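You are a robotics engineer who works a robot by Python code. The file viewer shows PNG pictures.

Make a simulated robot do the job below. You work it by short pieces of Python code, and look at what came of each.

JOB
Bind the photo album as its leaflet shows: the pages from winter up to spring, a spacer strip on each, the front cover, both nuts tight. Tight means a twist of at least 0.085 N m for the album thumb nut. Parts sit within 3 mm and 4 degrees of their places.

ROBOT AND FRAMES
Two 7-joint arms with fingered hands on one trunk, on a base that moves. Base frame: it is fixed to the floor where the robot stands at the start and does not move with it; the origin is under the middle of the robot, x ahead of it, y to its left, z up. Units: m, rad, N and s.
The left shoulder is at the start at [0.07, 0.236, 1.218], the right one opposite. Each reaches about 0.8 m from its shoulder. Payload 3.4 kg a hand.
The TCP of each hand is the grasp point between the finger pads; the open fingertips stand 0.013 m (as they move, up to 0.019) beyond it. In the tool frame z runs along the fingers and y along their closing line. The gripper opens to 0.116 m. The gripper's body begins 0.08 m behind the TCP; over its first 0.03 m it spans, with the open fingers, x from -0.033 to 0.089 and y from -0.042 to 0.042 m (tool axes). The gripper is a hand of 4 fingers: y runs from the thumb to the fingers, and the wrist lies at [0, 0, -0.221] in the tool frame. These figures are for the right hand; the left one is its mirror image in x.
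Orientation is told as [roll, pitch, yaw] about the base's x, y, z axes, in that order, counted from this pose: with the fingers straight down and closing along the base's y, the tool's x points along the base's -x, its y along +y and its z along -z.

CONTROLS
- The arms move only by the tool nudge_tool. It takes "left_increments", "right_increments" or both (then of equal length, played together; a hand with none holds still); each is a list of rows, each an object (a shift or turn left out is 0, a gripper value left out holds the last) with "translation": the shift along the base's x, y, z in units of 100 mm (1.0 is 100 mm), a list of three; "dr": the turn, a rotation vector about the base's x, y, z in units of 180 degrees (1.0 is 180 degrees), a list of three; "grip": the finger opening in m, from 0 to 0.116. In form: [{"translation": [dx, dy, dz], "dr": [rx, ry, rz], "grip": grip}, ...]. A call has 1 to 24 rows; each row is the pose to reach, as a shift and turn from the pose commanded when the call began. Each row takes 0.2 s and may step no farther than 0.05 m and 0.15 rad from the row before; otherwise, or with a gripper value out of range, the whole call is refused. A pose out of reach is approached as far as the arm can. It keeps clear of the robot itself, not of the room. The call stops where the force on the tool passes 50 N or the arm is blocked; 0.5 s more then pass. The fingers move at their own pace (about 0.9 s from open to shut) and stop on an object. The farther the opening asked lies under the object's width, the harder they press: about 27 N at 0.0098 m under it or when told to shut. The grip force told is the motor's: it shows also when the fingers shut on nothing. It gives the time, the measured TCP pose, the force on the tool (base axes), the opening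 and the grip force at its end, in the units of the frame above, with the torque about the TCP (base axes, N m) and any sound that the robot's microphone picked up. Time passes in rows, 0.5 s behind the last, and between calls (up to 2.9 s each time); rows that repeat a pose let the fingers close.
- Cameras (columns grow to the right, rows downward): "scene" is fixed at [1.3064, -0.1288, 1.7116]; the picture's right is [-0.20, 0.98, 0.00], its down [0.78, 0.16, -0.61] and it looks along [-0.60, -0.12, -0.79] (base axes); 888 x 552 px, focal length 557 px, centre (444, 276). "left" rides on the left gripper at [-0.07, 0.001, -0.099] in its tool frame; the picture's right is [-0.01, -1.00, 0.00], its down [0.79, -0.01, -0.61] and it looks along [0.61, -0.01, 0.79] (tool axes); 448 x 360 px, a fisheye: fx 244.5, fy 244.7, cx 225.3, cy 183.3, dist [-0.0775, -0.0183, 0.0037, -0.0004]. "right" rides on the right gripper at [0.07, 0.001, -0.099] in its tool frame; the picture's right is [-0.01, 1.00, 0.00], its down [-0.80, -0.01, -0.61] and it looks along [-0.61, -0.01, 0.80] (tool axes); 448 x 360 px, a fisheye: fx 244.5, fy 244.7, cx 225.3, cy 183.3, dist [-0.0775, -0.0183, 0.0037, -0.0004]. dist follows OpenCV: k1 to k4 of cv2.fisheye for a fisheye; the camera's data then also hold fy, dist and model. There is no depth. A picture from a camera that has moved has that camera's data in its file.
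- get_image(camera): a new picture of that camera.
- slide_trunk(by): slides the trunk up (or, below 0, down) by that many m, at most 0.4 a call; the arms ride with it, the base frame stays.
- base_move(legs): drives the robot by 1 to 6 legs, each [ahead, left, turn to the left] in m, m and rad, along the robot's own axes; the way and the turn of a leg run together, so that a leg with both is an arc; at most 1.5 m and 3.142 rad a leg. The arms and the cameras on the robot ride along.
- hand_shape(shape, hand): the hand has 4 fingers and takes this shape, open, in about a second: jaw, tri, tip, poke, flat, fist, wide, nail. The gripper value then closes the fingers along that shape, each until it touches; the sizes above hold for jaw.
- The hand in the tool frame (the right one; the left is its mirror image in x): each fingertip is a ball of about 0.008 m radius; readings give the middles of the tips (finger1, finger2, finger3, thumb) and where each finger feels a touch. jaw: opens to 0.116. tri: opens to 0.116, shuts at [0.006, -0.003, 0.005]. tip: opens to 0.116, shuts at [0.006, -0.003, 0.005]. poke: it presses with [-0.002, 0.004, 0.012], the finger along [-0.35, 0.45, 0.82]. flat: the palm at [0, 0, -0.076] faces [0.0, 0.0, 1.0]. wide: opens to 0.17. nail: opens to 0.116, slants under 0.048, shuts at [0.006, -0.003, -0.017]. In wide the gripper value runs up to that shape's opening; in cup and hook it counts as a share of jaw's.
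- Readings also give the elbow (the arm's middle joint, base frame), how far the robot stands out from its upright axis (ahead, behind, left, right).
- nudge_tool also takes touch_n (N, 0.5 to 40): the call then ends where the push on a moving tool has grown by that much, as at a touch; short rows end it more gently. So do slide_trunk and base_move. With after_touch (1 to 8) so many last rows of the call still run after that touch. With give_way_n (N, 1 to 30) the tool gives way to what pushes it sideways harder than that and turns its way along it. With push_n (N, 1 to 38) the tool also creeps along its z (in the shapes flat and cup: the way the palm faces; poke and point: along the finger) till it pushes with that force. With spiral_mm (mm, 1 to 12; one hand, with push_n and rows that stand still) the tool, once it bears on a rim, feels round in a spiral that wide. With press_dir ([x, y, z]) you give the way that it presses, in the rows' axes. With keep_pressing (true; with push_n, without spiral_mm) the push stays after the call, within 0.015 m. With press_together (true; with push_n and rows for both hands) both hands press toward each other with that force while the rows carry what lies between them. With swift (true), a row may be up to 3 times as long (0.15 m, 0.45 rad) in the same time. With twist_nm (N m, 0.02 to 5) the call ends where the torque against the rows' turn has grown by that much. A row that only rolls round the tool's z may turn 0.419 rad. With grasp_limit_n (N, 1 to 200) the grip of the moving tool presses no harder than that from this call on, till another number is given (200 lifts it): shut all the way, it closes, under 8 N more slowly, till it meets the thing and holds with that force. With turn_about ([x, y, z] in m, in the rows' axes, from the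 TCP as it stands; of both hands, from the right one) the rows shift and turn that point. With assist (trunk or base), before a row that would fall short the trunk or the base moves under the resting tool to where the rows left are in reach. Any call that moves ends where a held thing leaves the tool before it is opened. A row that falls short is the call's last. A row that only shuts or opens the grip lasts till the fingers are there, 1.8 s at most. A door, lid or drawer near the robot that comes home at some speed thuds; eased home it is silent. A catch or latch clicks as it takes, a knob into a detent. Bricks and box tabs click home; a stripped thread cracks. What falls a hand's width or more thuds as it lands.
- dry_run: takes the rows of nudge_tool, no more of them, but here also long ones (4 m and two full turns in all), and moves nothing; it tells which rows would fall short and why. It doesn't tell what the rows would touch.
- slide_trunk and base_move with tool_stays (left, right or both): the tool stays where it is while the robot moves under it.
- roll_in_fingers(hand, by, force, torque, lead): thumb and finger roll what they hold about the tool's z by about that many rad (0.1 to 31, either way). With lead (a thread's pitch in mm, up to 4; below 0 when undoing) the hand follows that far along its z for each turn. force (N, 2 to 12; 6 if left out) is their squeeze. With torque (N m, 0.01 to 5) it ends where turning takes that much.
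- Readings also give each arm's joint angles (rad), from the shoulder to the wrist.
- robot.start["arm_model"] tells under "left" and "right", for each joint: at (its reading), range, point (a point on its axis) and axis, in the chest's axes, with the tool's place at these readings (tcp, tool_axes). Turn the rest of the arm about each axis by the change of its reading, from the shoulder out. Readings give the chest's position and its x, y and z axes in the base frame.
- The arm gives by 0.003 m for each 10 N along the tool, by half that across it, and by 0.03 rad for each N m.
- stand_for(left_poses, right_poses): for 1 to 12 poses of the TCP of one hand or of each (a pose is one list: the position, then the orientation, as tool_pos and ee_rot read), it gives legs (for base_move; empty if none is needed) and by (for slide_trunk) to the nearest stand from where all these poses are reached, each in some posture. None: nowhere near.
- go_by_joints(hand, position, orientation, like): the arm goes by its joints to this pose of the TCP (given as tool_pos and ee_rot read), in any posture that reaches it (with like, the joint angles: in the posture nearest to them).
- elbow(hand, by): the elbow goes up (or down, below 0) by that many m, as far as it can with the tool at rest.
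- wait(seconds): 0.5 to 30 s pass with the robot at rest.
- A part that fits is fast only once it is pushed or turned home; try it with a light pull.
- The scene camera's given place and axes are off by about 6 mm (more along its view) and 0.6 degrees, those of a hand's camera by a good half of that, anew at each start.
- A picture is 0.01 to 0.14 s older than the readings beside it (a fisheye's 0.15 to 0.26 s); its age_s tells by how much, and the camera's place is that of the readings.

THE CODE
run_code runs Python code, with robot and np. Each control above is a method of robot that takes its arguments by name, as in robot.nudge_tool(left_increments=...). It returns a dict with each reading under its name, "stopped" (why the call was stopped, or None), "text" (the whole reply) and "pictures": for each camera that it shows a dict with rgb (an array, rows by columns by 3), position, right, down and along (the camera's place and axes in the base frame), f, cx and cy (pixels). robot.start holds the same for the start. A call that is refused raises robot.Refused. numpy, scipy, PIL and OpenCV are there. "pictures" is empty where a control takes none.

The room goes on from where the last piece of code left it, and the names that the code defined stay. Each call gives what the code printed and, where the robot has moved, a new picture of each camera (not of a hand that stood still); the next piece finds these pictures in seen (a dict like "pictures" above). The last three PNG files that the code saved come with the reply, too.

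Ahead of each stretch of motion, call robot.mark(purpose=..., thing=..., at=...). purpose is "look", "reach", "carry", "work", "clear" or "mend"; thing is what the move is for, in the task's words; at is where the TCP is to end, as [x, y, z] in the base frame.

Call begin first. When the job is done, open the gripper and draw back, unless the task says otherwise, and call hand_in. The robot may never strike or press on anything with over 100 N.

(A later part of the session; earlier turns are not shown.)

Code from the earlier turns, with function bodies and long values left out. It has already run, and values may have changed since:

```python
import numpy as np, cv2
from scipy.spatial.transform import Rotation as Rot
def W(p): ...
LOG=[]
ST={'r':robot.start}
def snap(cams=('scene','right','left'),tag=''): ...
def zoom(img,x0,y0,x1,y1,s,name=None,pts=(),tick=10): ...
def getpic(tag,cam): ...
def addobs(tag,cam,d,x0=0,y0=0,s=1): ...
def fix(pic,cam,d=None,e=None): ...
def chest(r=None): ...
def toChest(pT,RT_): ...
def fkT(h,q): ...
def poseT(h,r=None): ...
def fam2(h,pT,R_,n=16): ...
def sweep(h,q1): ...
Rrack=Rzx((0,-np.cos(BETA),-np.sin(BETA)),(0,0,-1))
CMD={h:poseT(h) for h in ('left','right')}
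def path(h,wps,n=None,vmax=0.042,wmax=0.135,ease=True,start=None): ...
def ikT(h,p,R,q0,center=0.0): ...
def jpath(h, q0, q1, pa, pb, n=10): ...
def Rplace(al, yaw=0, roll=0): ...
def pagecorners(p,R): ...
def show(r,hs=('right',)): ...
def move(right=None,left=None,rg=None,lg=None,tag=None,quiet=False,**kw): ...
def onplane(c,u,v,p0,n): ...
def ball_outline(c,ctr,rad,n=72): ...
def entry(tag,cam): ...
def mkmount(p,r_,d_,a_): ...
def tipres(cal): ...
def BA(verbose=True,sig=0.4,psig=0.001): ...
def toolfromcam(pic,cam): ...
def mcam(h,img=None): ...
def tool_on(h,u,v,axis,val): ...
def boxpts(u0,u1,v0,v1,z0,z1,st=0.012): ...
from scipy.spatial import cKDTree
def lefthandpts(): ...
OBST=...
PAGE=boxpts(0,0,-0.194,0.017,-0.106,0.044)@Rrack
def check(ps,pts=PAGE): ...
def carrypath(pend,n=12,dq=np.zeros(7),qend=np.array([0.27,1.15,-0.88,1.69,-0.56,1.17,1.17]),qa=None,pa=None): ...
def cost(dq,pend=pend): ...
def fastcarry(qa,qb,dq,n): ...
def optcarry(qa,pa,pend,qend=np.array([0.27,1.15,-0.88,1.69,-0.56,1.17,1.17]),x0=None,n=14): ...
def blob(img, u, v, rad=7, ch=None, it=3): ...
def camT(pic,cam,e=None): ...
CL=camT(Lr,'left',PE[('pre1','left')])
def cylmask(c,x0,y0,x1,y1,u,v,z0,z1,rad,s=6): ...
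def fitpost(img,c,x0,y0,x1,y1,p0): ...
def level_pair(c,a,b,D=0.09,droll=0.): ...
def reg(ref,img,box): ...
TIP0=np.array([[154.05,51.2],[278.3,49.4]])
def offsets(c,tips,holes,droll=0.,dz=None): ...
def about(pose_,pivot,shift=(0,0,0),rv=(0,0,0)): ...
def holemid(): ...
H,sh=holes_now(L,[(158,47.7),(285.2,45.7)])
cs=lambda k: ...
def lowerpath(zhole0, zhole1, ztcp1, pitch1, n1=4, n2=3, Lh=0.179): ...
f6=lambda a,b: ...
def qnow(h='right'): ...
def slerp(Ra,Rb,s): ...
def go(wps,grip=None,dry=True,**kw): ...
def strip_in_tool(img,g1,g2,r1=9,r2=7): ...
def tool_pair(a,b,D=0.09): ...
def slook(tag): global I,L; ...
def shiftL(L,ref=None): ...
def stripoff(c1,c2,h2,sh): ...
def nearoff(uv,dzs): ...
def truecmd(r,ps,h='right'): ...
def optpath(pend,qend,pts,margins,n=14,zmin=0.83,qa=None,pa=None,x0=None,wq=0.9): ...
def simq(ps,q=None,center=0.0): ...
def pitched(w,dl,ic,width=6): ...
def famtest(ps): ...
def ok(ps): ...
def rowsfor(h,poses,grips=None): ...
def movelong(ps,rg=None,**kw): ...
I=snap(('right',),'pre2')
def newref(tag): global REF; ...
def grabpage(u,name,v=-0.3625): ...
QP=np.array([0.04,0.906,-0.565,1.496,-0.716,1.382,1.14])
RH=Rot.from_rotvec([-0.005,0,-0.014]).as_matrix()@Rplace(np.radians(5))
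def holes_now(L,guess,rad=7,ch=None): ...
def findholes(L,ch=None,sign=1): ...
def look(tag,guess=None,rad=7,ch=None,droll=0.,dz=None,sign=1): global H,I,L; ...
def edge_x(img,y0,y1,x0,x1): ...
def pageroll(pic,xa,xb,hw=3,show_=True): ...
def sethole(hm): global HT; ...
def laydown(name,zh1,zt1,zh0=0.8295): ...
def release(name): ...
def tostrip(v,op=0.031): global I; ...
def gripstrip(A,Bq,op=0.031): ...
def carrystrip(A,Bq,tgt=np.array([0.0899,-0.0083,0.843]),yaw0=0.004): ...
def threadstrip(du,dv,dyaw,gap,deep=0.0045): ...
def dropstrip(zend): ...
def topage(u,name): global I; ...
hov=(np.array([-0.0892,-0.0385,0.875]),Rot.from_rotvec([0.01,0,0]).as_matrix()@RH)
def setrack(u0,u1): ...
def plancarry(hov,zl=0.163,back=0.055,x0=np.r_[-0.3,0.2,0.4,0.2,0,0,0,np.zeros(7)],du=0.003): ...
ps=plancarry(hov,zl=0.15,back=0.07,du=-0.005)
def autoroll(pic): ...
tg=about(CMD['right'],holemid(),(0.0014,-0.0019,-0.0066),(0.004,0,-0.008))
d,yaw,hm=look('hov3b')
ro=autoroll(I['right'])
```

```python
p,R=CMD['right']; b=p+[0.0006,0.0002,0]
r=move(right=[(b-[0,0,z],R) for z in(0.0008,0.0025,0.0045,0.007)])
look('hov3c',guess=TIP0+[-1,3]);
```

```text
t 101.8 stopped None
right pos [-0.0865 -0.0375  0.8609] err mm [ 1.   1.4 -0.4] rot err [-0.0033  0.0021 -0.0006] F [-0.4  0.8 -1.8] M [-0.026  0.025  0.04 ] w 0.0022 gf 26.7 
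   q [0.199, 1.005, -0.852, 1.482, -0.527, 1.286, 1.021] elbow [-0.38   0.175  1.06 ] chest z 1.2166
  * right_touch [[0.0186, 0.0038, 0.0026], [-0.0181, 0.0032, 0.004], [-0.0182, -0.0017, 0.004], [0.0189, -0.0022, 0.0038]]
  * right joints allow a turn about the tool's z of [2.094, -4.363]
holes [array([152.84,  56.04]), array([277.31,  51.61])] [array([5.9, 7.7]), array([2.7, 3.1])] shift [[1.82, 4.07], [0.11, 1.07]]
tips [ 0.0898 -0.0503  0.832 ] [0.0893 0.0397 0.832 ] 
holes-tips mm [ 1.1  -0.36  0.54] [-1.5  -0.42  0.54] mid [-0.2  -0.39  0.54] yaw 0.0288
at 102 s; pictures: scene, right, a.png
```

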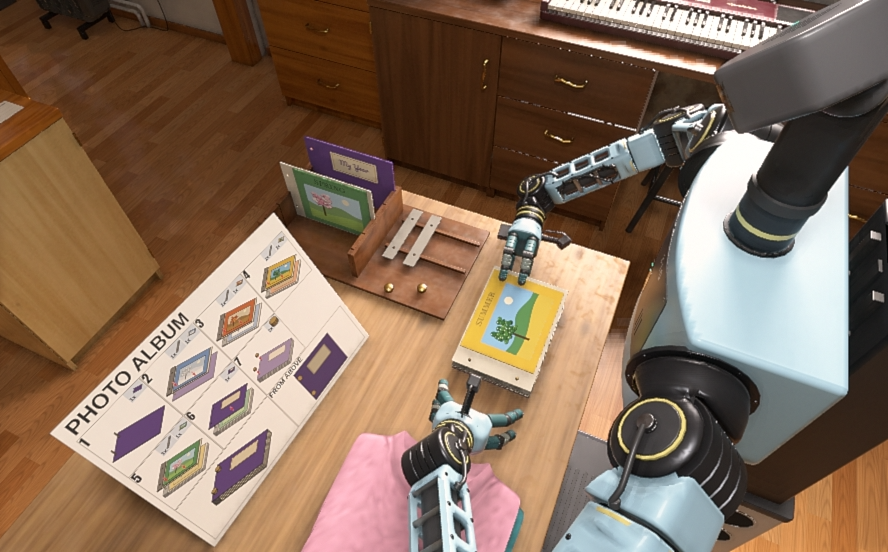

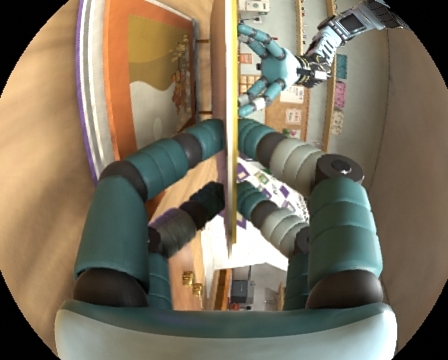

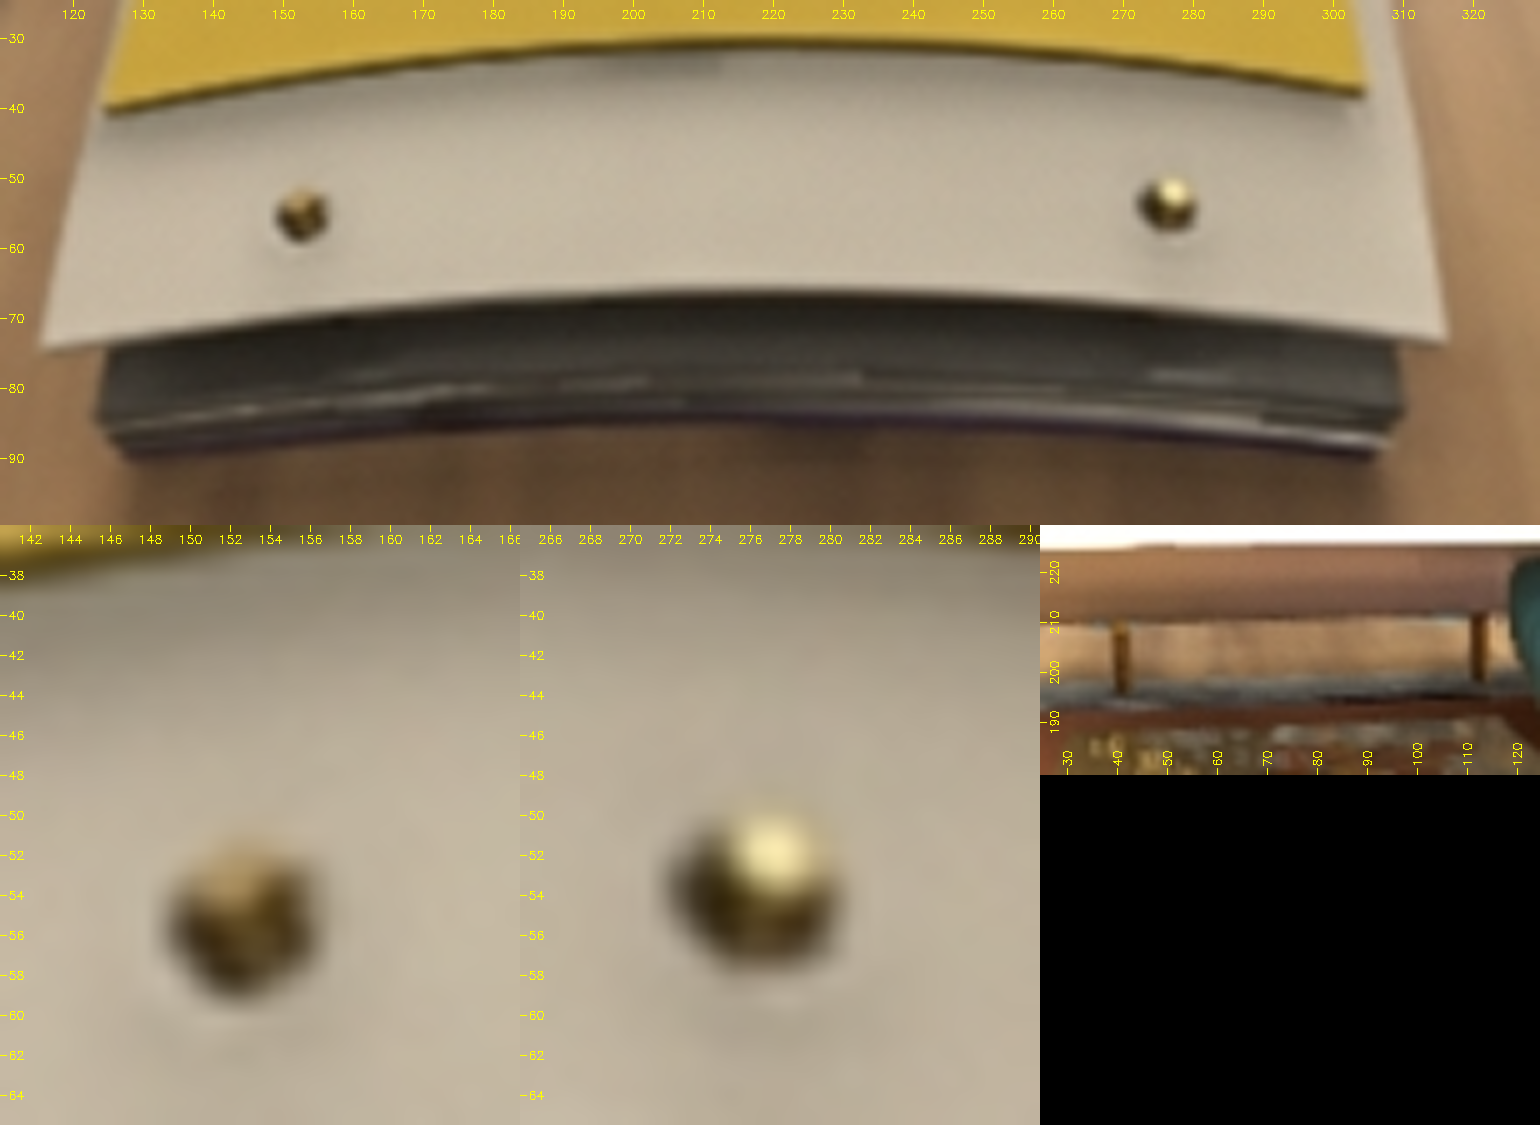

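```python
if laydown('summer page',0.814,0.845,zh0=0.828):
    r=release('summer page')
    L=snap(('left',),'rel3')['left']; zoom(L['rgb'],110,20,330,100,7,'a.png')
    print(r.get('right_touch'))
    if not r.get('right_touch') and not r['stopped']:
        tostrip(-0.2572); Lref=newref('ref3s')
        A,Bq=strip_in_tool(I['right']['rgb'],(226,67.5),(226.5,198.5))
```

```text
tilts [ 9.8 12.3  9.2  4.9]
t 103.8 stopped None
right pos [-0.0857 -0.0372  0.849 ] err mm [1.8 1.8 2.5] rot err [-0.0032 -0.0021  0.0025] F [ 0.2 -0.2 -1. ] M [-0.058 -0.105  0.02 ] w 0.0019 gf 27.0 
   q [0.265, 1.136, -0.915, 1.688, -0.735, 1.054, 1.244] elbow [-0.397  0.176  1.09 ] chest z 1.2167
  * right_touch [[0.018, 0.0013, 0.0037], [-0.0182, 0.002, 0.0041], [-0.0188, -0.0027, 0.0029], [0.0184, -0.004, 0.0042]]
  * right joints allow a turn about the tool's z of [1.92, -4.538]
t 106.0 stopped None
right pos [-0.1318 -0.0372  0.8514] err mm [0.8 1.8 0.9] rot err [-0.0005  0.0002 -0.0014] F [ 0.5 -0.4 -0.3] M [-0.008 -0.012  0.01 ] w 0.0126 gf 0.1 
   q [0.244, 1.203, -0.881, 1.62, -0.665, 1.155, 1.166] elbow [-0.407  0.182  1.107] chest z 1.2167
  * right joints allow a turn about the tool's z of [1.92, -4.363]
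None
t 109.5 stopped None
right pos [-0.144  -0.2564  0.8506] err mm [1.2 0.8 2.6] rot err [ 0.002   0.001  -0.0003] F [ 0.3 -0.7 -0.9] M [-0.011  0.049  0.   ] w 0.0311 gf 0.1 
   q [1.084, 0.6, -1.246, 1.244, -1.957, 1.477, 0.597] elbow [-0.293  0.009  1.113] chest z 1.2165
  * right joints allow a turn about the tool's z of [2.443, -3.491]
px [223.5159  66.8666] [10.2129 11.5942] [227.7841 197.79  ] [4.3377 7.7529] 
holes in tool [ 0.0465 -0.0018  0.0317] [-0.0434  0.0005  0.0317]
at 110 s; pictures: scene, right, a.png, c.png, b.png
```

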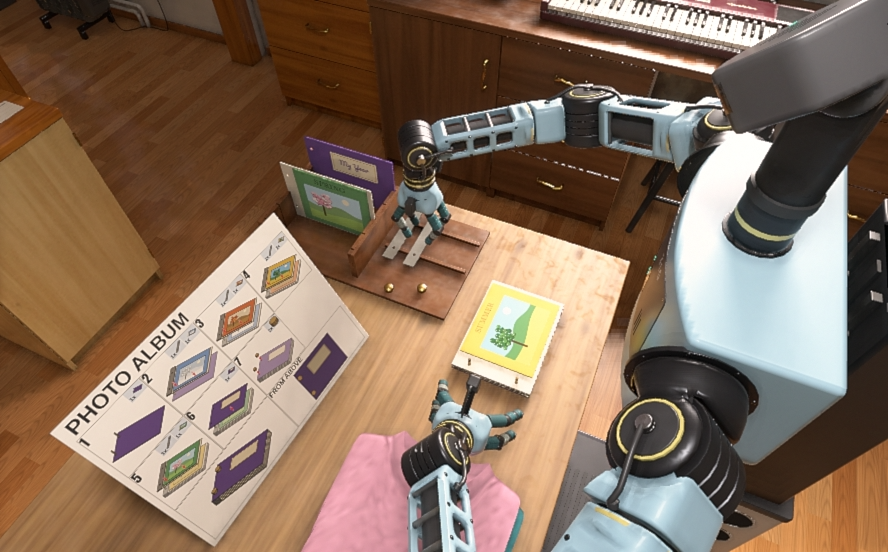

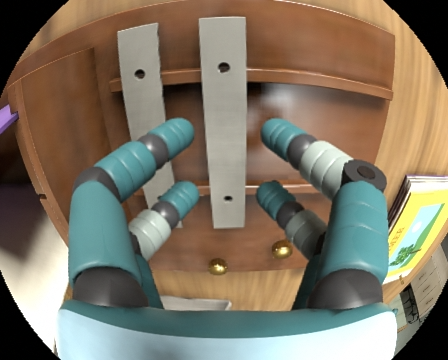

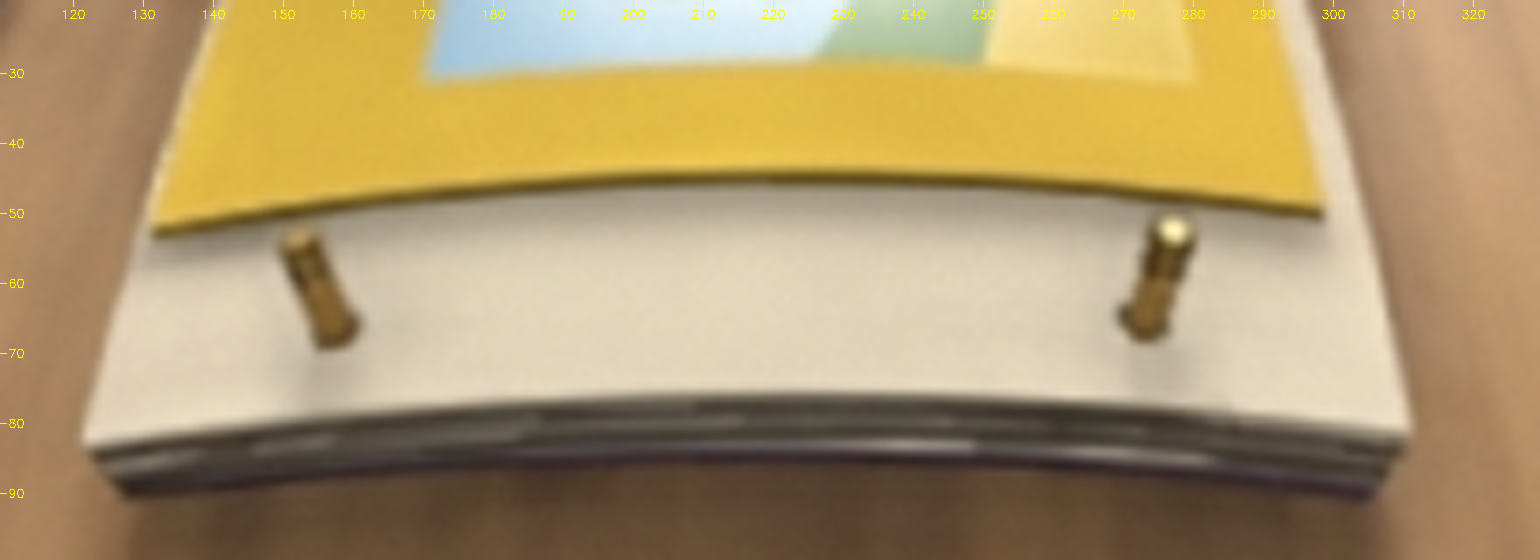

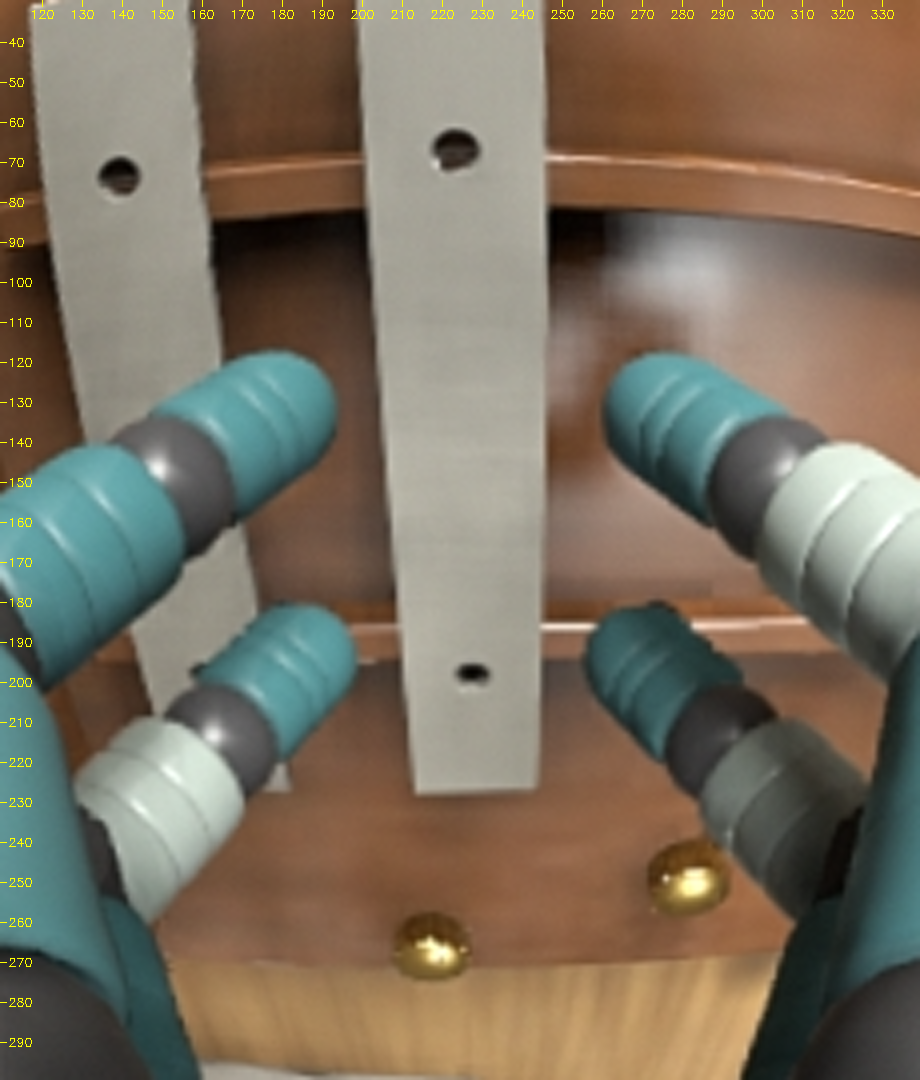

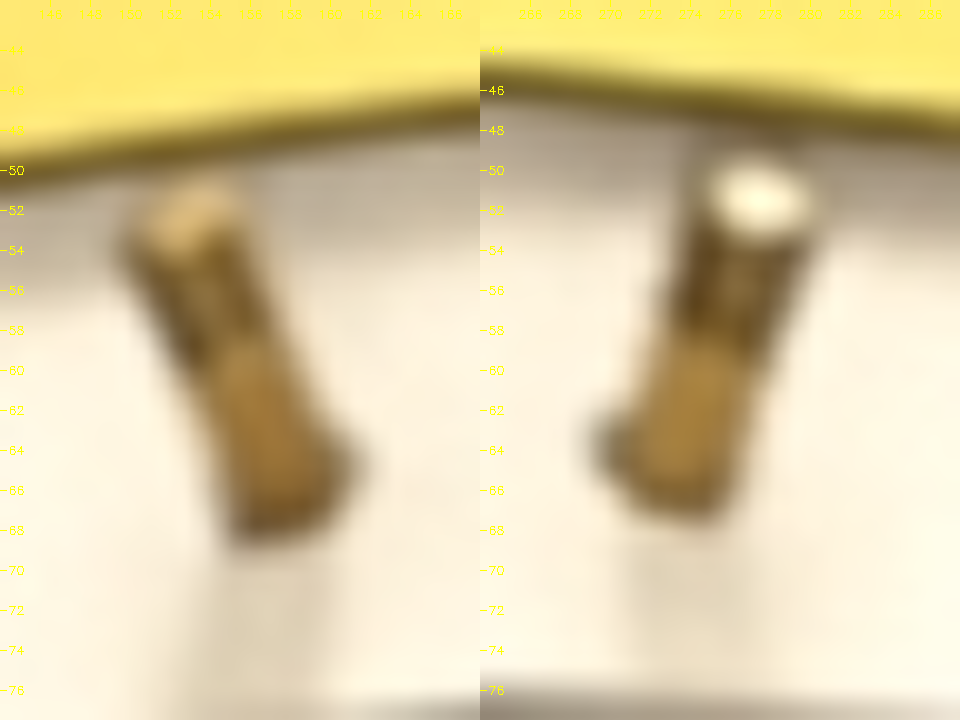

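```python
S2pic=I['right']; S2pose=CMD['right']
REF=dict(img=Lref['rgb'],tips=TIP0,base=np.array([-1.25,1.9]),boxes=((116,80,150,98),(288,79,318,97)))
r,(A,Bq)=gripstrip(A,Bq); S2grip=LOG[-1]['pic']; S2gpose=CMD['right']
if len(r.get('right_touch',[]))>=4 and 0.02<r['right_width']<0.026:
    r=carrystrip(A,Bq,tgt=np.array([0.0894,-0.0085,0.842])); slook('s2b'); print([reg(REF['img'],L['rgb'],b) for b in REF['boxes']])
zoom(S2pic['rgb'],0,0,200,260,4.5,'b.png')
```

```text
t 111.5 stopped None
right pos [-0.1441 -0.2565  0.8205] err mm [1.9 1.4 1. ] rot err [ 0.0001 -0.002   0.0025] F [-0.4 -0.7  3.1] M [ 0.075 -0.014  0.   ] w 0.0226 gf 15.9 
   q [1.049, 0.572, -1.265, 1.183, -1.974, 1.412, 0.546] elbow [-0.284  0.011  1.101] chest z 1.2165
  * left_mean force [0.41, -0.01, -0.19]
  * right_mean force [0.26, -0.89, 3.49]
  * right_touch [[0.0183, 0.0132, 0.0042], [-0.0179, 0.0118, 0.0051], [-0.0195, -0.0131, 0.0043], [0.019, -0.0126, 0.0027]]
  * right joints allow a turn about the tool's z of [2.793, -3.491]
[230.0626  79.631 ] [12.2502 15.3058] [226.2645 229.8528] [3.9999 9.5705]
in hand [0.0003 0.0004 0.0022] 0.019998984090482307 hover [ 0.0893 -0.0084  0.8422]
t 115.6 stopped None
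right pos [ 0.092  -0.0056  0.8431] err mm [2.6 2.8 0.9] rot err [-0.001  -0.002  -0.0011] F [-0.2 -0.1 -0.2] M [-0.003 -0.031  0.   ] w 0.0225 gf 14.4 
   q [1.026, 0.307, -1.602, 1.95, -2.128, 1.58, 0.052] elbow [-0.216 -0.004  1.076] chest z 1.2168
  * right_touch [[0.0186, 0.0121, 0.0042], [-0.018, 0.012, 0.004], [-0.0189, -0.0117, 0.0044], [0.0185, -0.0113, 0.0045]]
  * right joints allow a turn about the tool's z of [3.491, -3.142]
[array([-0.0698, -0.4027]), array([-0.3613, -0.4357])]
at 116 s; pictures: scene, right, a.png, b.png
```

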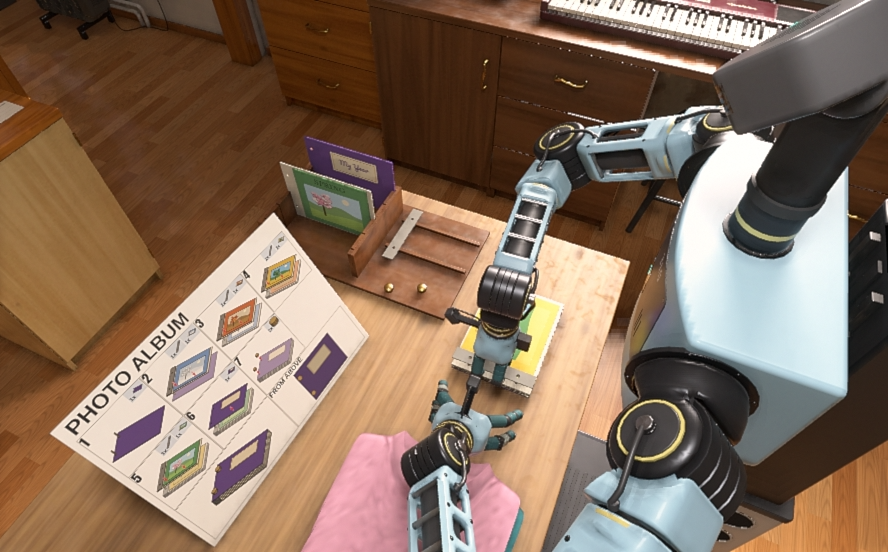

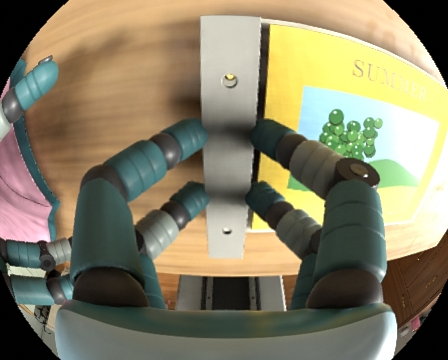

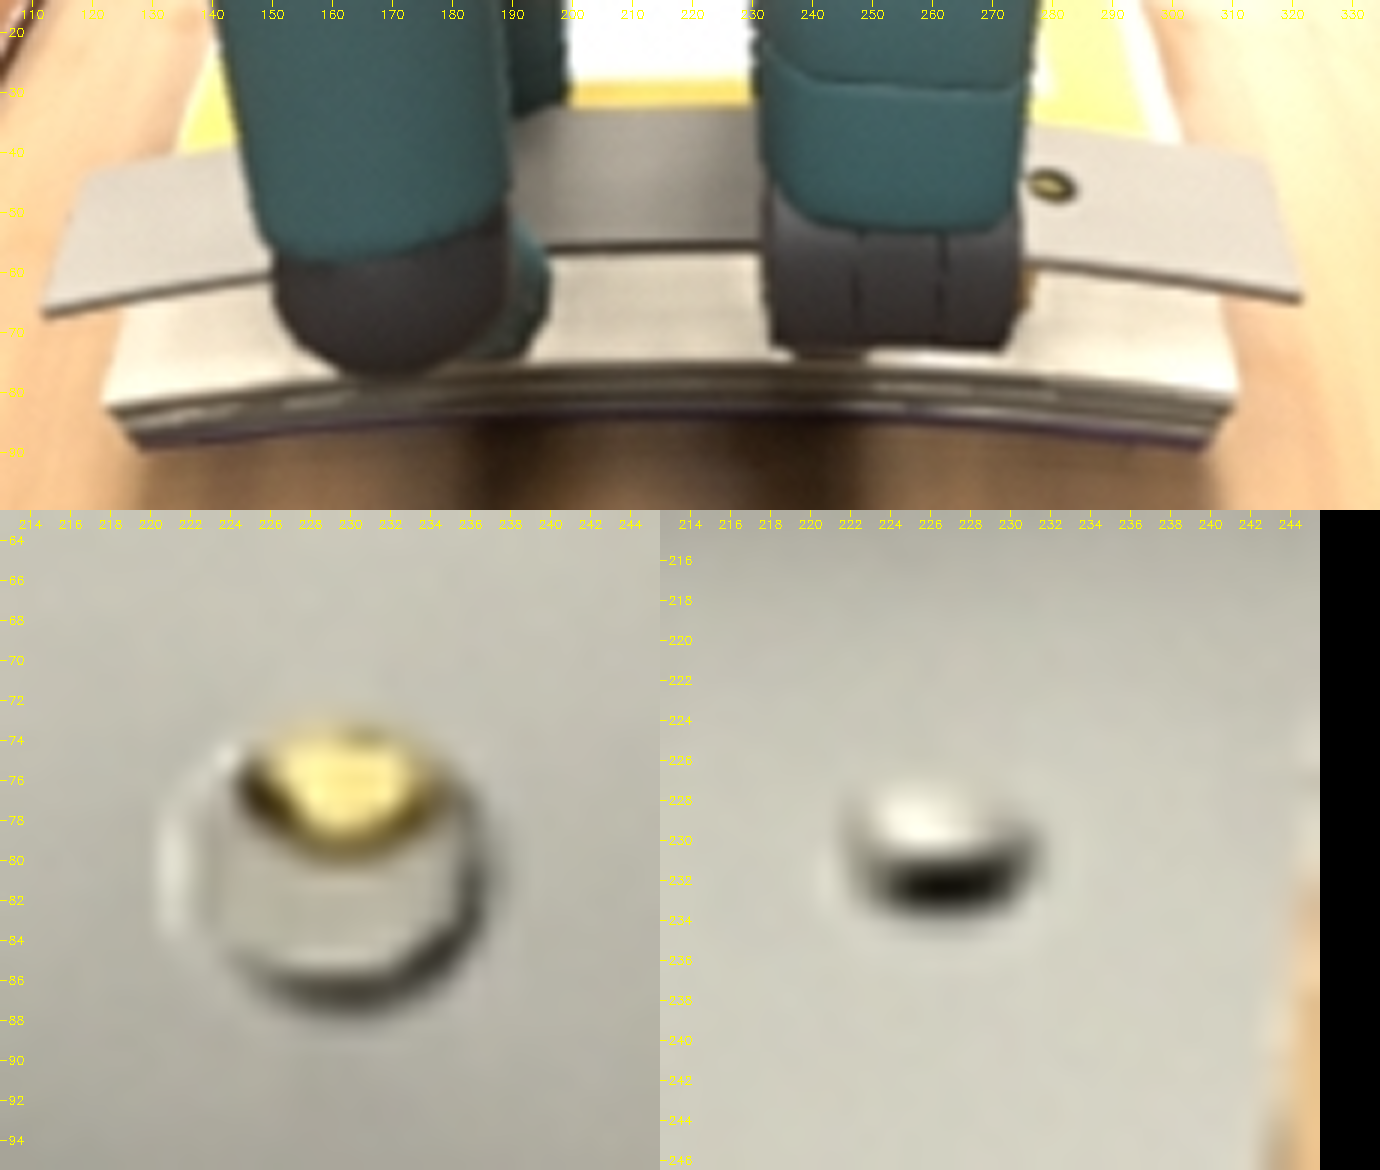

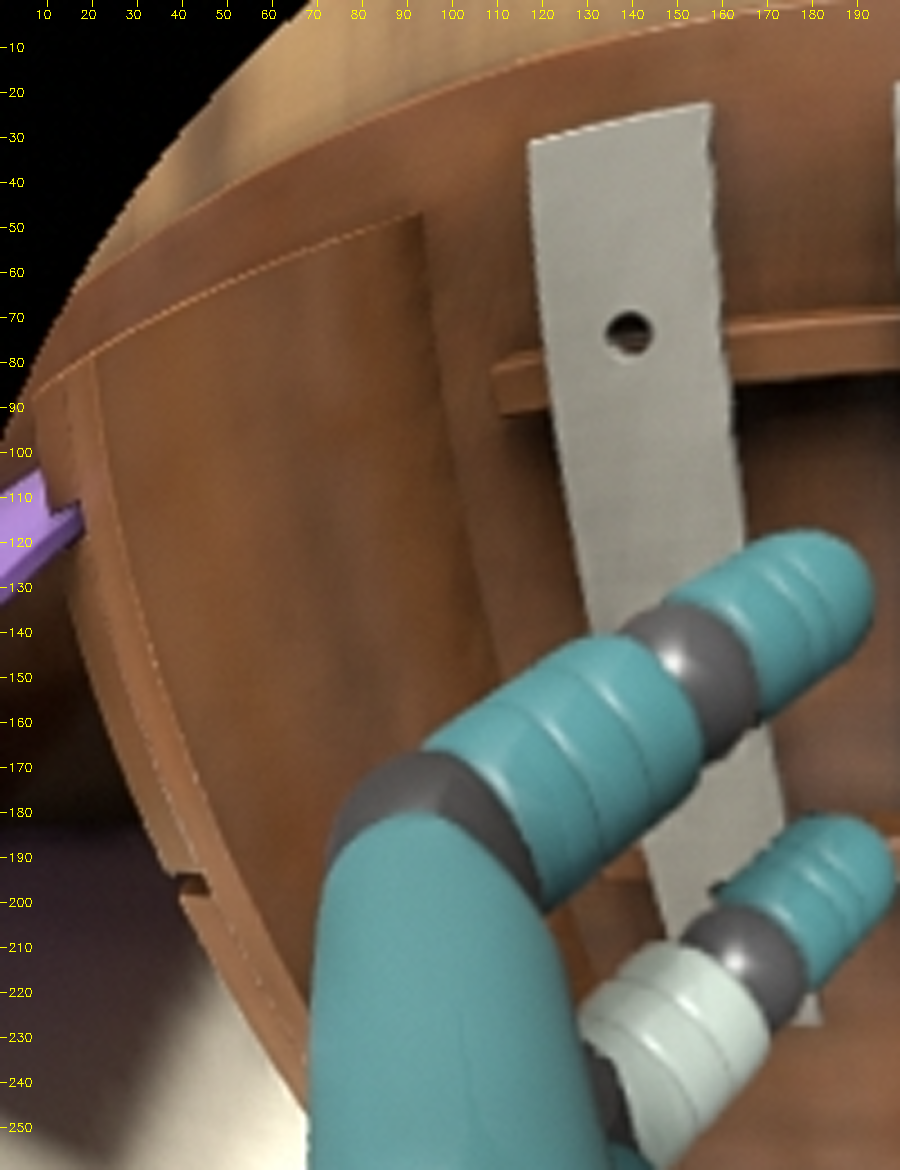

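```python
sh2=REF['base']+np.mean([reg(REF['img'],L['rgb'],b) for b in REF['boxes']],0)
dzs=stripoff((111.7,66.4),(321.7,63.8),(279.9,45.7),sh2)
A,Bq=tool_pair((229.3,80.7),(226.4,230.3)); nearoff((229.8,75.1),dzs)
pp,RR=S2pose
f=lambda u,v,z:pp+RR@tool_on('right',u,v,2,z)
print('strip1 far edge',f(117.2,31,0.0317),f(128.5,130,0.0317),f(147.5,205,0.0317),'near',f(157.5,22.5,0.0317),f(163,110,0.0317),'hole',f(139.3,73.5,0.0317))
print('wall base',f(93.3,46.7,0.0447),f(99,100,0.0447),f(110,148,0.0447),'top',f(21,78,-0.027),f(33,145,-0.027),f(56,213,-0.027))
```

```text
by corners mid [-0.38  1.14  6.02] yaw 0.0024
hole2-tip2 [-0.65  1.23  6.02]
hole1-tip1 (table axes) [0.24 1.32 6.02]
strip1 far edge [-0.2213 -0.3183  0.8163] [-0.1561 -0.3183  0.8163] [-0.0939 -0.3173  0.8163] near [-0.2212 -0.2937  0.8163] [-0.1675 -0.294   0.8163] hole [-0.1915 -0.3061  0.8163]
wall base [-0.2156 -0.3434  0.8033] [-0.1755 -0.3438  0.8033] [-0.1371 -0.343   0.8033] top [-0.2153 -0.3443  0.875 ] [-0.181  -0.3452  0.875 ] [-0.1389 -0.3497  0.875 ]
at 116 s; pictures: none, as the robot has not moved
```

```python
r=threadstrip(0.0004,-0.0008,-0.007,0.003,deep=0.005)
slook('s2c')
```

```text
t 117.6 stopped None
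right pos [ 0.0901 -0.0084  0.8331] err mm [0.4 0.8 1.9] rot err [ 0.      0.     -0.0011] F [-0.1  1.   0.3] M [-0.02  -0.004  0.01 ] w 0.0225 gf 14.1 
   q [1.012, 0.305, -1.616, 1.925, -2.143, 1.559, 0.049] elbow [-0.215 -0.004  1.072] chest z 1.2167
  * right_touch [[0.0185, 0.0117, 0.004], [-0.0187, 0.0117, 0.0041], [-0.0185, -0.0118, 0.0042], [0.0184, -0.0119, 0.0045]]
  * right joints allow a turn about the tool's z of [3.491, -3.142]
at 118 s; pictures: scene, right, a.png
```

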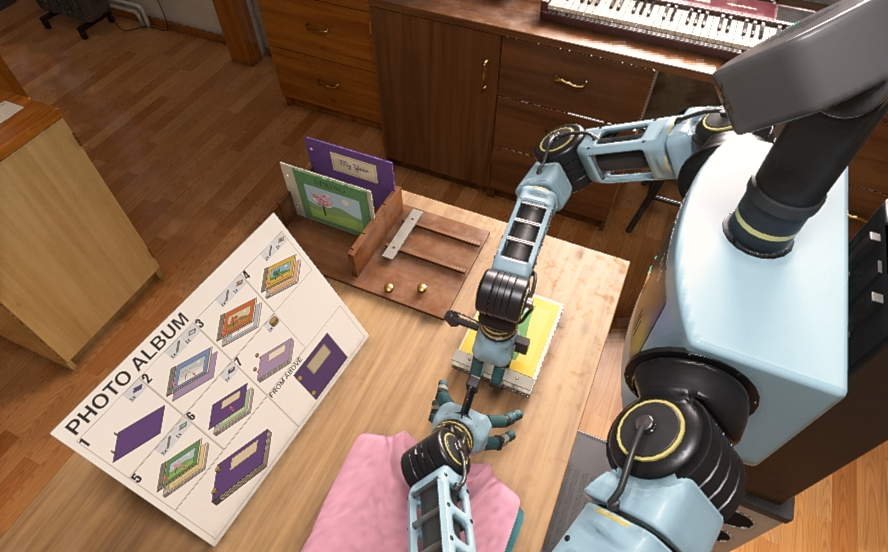

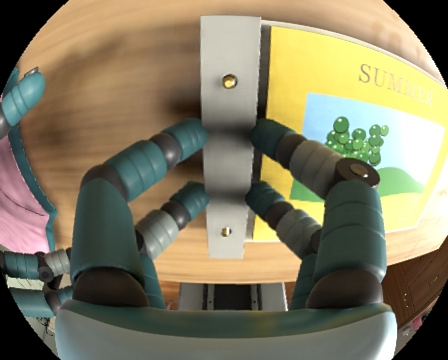

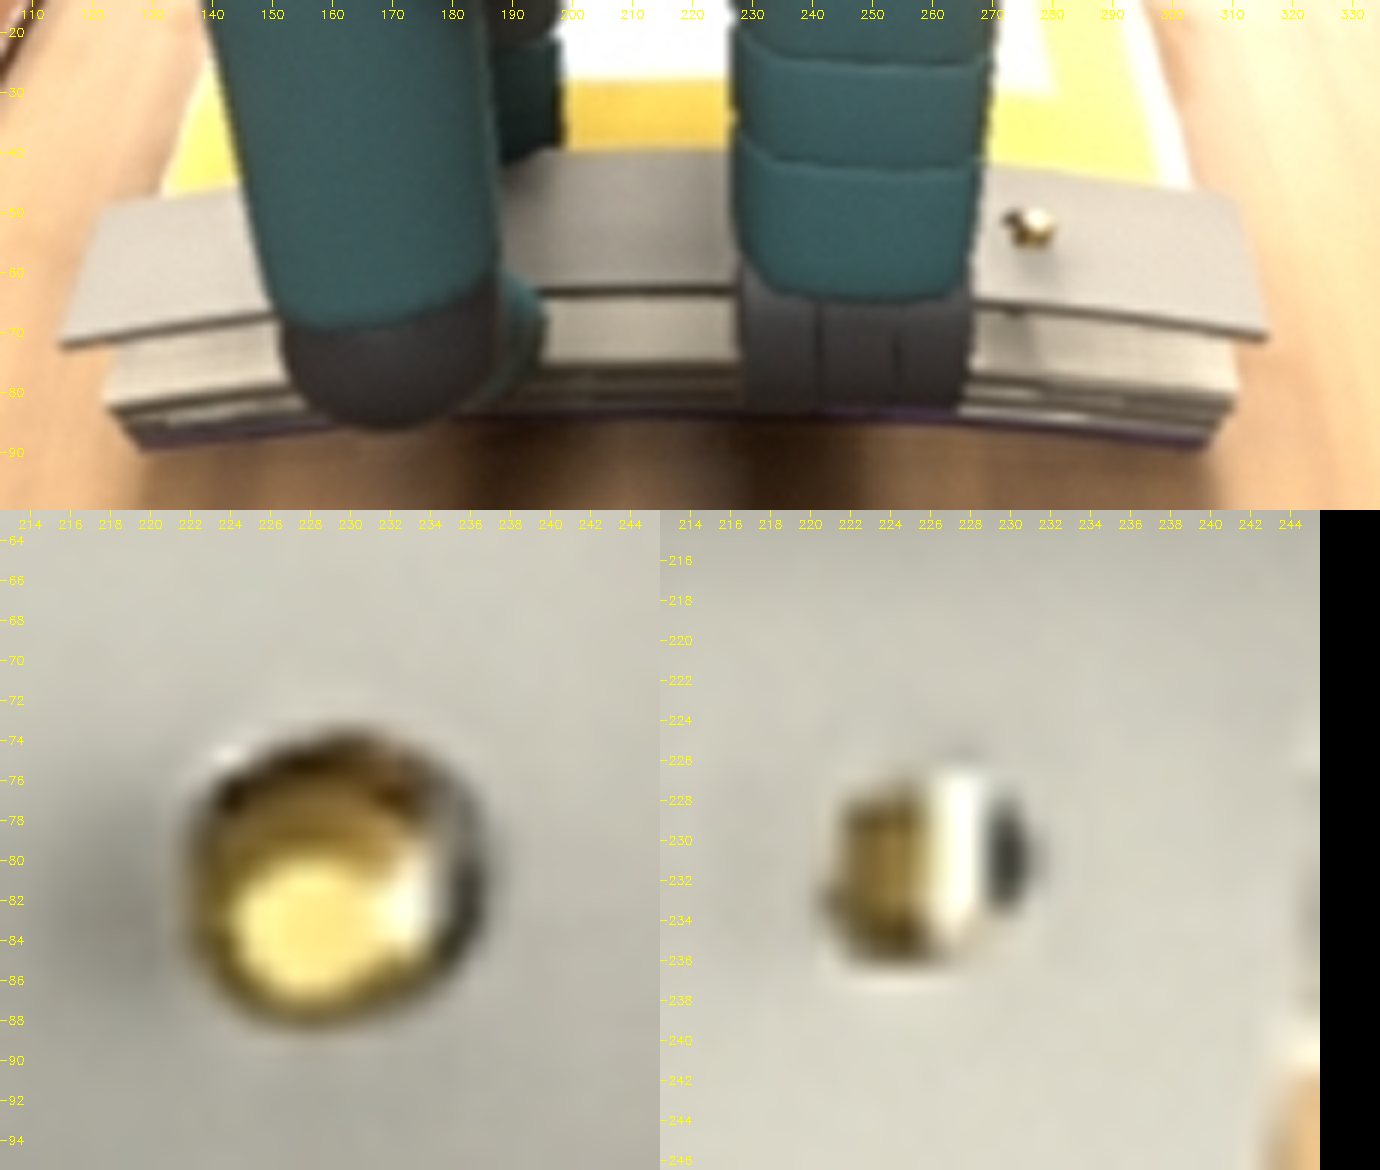

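```python
dropstrip(0.8315)
r=topage(-0.1076,'spring page')
Lref=newref('ref4'); zoom(Lref['rgb'],110,20,330,100,7,'c.png')
```

```text
t 119.5 stopped None
right pos [ 0.0863 -0.0097  0.8626] err mm [1.6 2.5 0.6] rot err [ 0.     -0.002  -0.0011] F [-1.1 -0.1  0.2] M [ 0.008  0.012 -0.02 ] w 0.0322 gf 0.0 
   q [1.056, 0.328, -1.567, 1.99, -2.084, 1.616, 0.061] elbow [-0.22  -0.008  1.084] chest z 1.2167
  * right joints allow a turn about the tool's z of [3.316, -3.142]
qb [ 0.54  0.77 -1.17  1.76 -0.75 -0.91  0.18] 0.0
9 {'leaf': 0.12884371689669186, 'rack': 0.023707109375939818, 'wall': 0.024906918716775528, 'left': 0.04867821554562012, 'album': 0.031548218117572586}
ok ['ok', 'ok', 'ok']
t 124.8 stopped None
right pos [-0.1078 -0.303   0.9203] err mm [-0.2  2.  -0.7] rot err [ 0.0052  0.0019 -0.0044] F [0.5 0.4 0. ] M [-0.007  0.029 -0.01 ] w 0.0141 gf 0.0 
   q [0.159, 0.531, -0.653, 1.778, -0.826, -0.682, -0.182] elbow [-0.286  0.167  0.978] chest z 1.2162
  * right joints allow a turn about the tool's z of [2.793, -3.84]
at 125 s; pictures: scene, right, a.png, b.png, c.png
```

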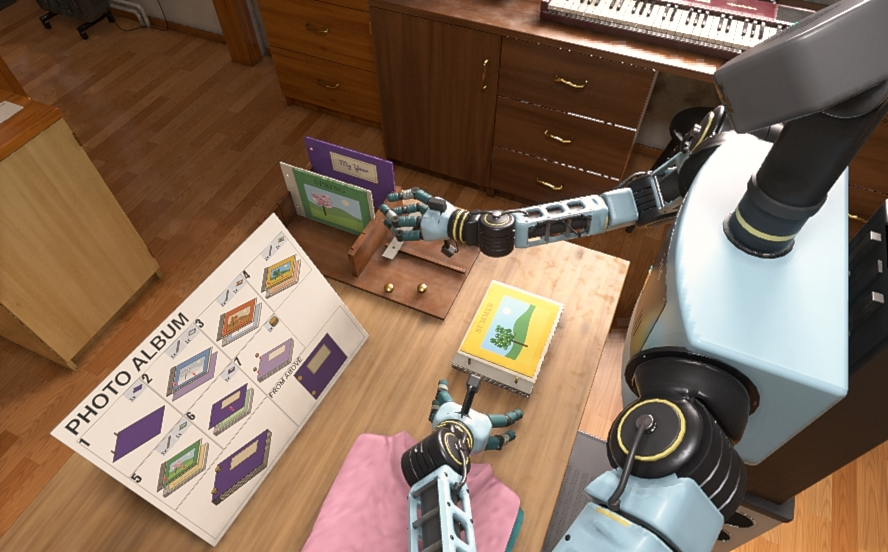

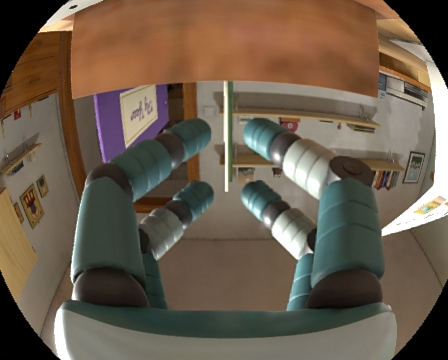

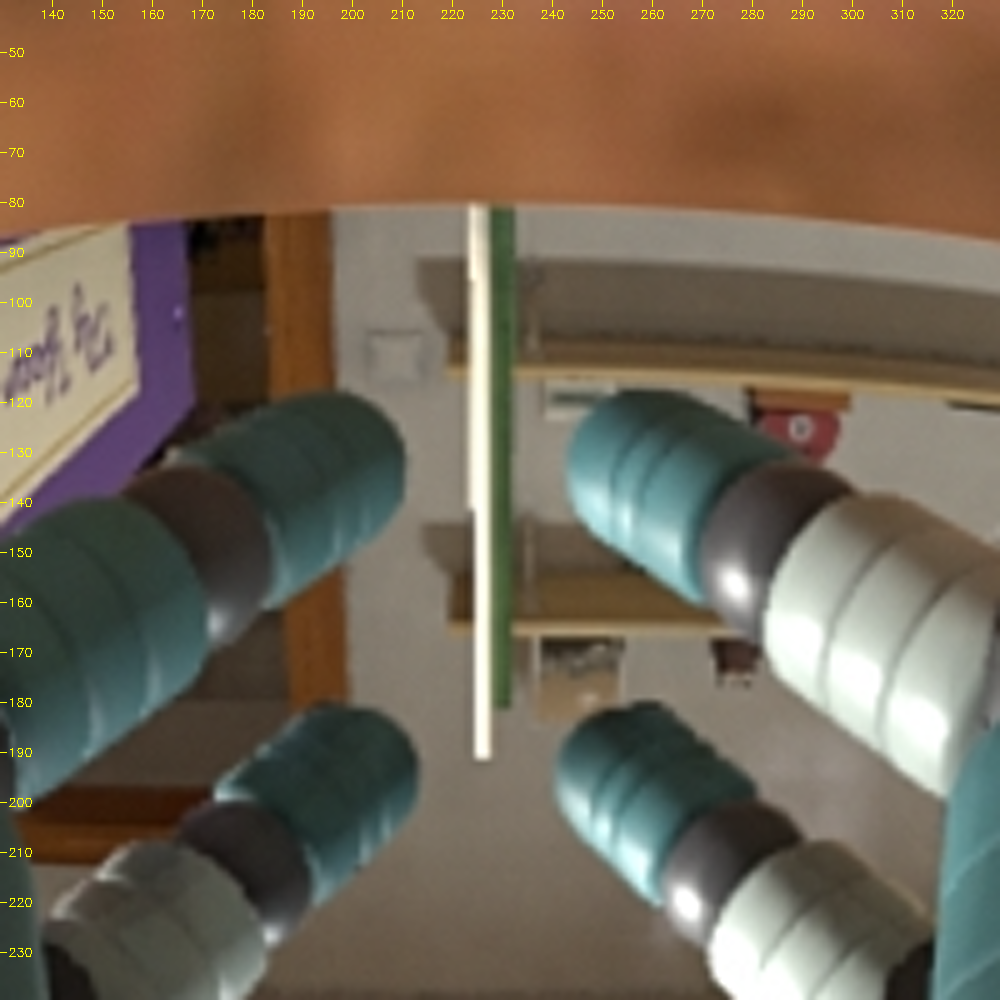

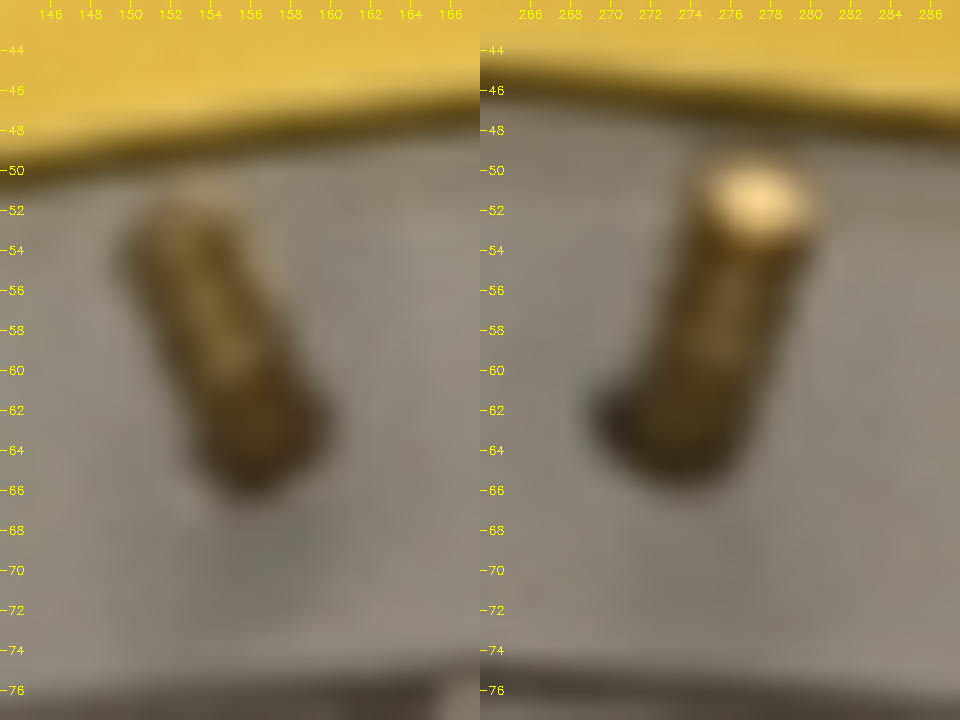

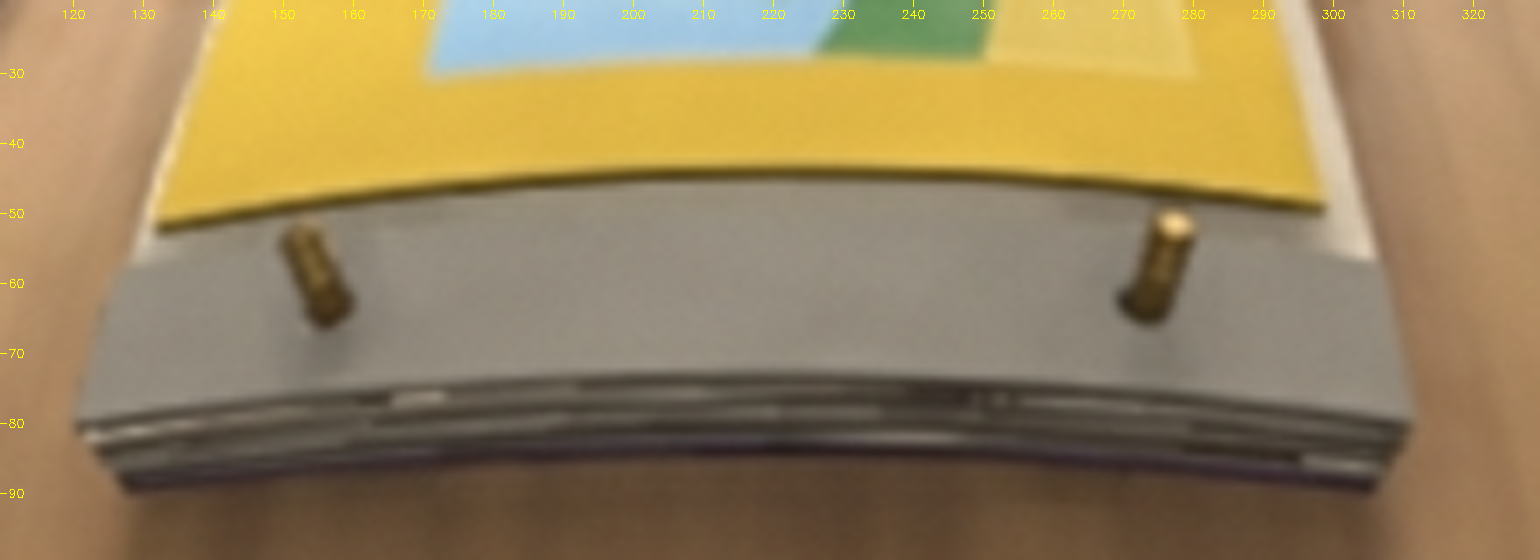

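```python
REF=dict(img=Lref['rgb'],tips=TIP0,base=np.array([-1.2,2.0]),boxes=((116,79,160,97),(280,77,318,96)))
r=grabpage(-0.1072,'spring'); print(r['right_fingertips'])
setrack(-0.2,-0.192)
hov=(np.array([-0.0882,-0.0392,0.8745]),Rot.from_rotvec([0.014,0,-0.004]).as_matrix()@RH)
ps=plancarry(hov,zl=0.12,back=0.05,du=0.0)
```

```text
t 127.1 stopped None
right pos [-0.1056 -0.3606  0.9151] err mm [1.6 1.9 1.1] rot err [ 0.0031  0.0033 -0.0033] F [ 0.2 -0.8  0.7] M [-0.059 -0.013  0.02 ] w 0.0014 gf 27.0 
   q [0.325, 0.424, -0.658, 1.52, -0.827, -0.578, -0.168] elbow [-0.257  0.124  0.98 ] chest z 1.2161
  * left_mean force [0.0, -0.14, 0.32]
  * right_mean force [-0.14, -0.27, -0.53]
  * right_touch [[0.0189, 0.0027, 0.0035], [-0.0188, 0.0029, 0.0038], [-0.0188, -0.0012, 0.0044], [0.0177, -0.0023, 0.0046]]
  * right joints allow a turn about the tool's z of [2.793, -4.014]
[[0.0186, 0.008, 0.0046], [-0.0198, 0.0084, 0.0041], [-0.0194, -0.0066, 0.0043], [0.0178, -0.0074, 0.0042]]
qb [ 0.05  0.91 -0.56  1.5  -0.7   1.38  1.16] 0.0
[[-0.114, -0.3, 1.025], [-0.119, -0.285, 1.018], [-0.124, -0.269, 1.012], [-0.127, -0.252, 1.006], [-0.129, -0.234, 0.998], [-0.131, -0.215, 0.99], [-0.133, -0.195, 0.98], [-0.136, -0.174, 0.969], [-0.137, -0.153, 0.957], [-0.136, -0.131, 0.942], [-0.131, -0.108, 0.926], [-0.12, -0.086, 0.908], [-0.105, -0.063, 0.891], [-0.088, -0.039, 0.874]]
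{'leaf': 0.057, 'rack': 0.086, 'wall': 0.039, 'left': 0.046, 'album': 0.026} (np.float64(0.032449980563134084), 0.12168846965183205) ok [ 0.19  1.01 -0.81  1.5  -0.54  1.31  1.06  0.  ]
at 127 s; pictures: scene, right
```

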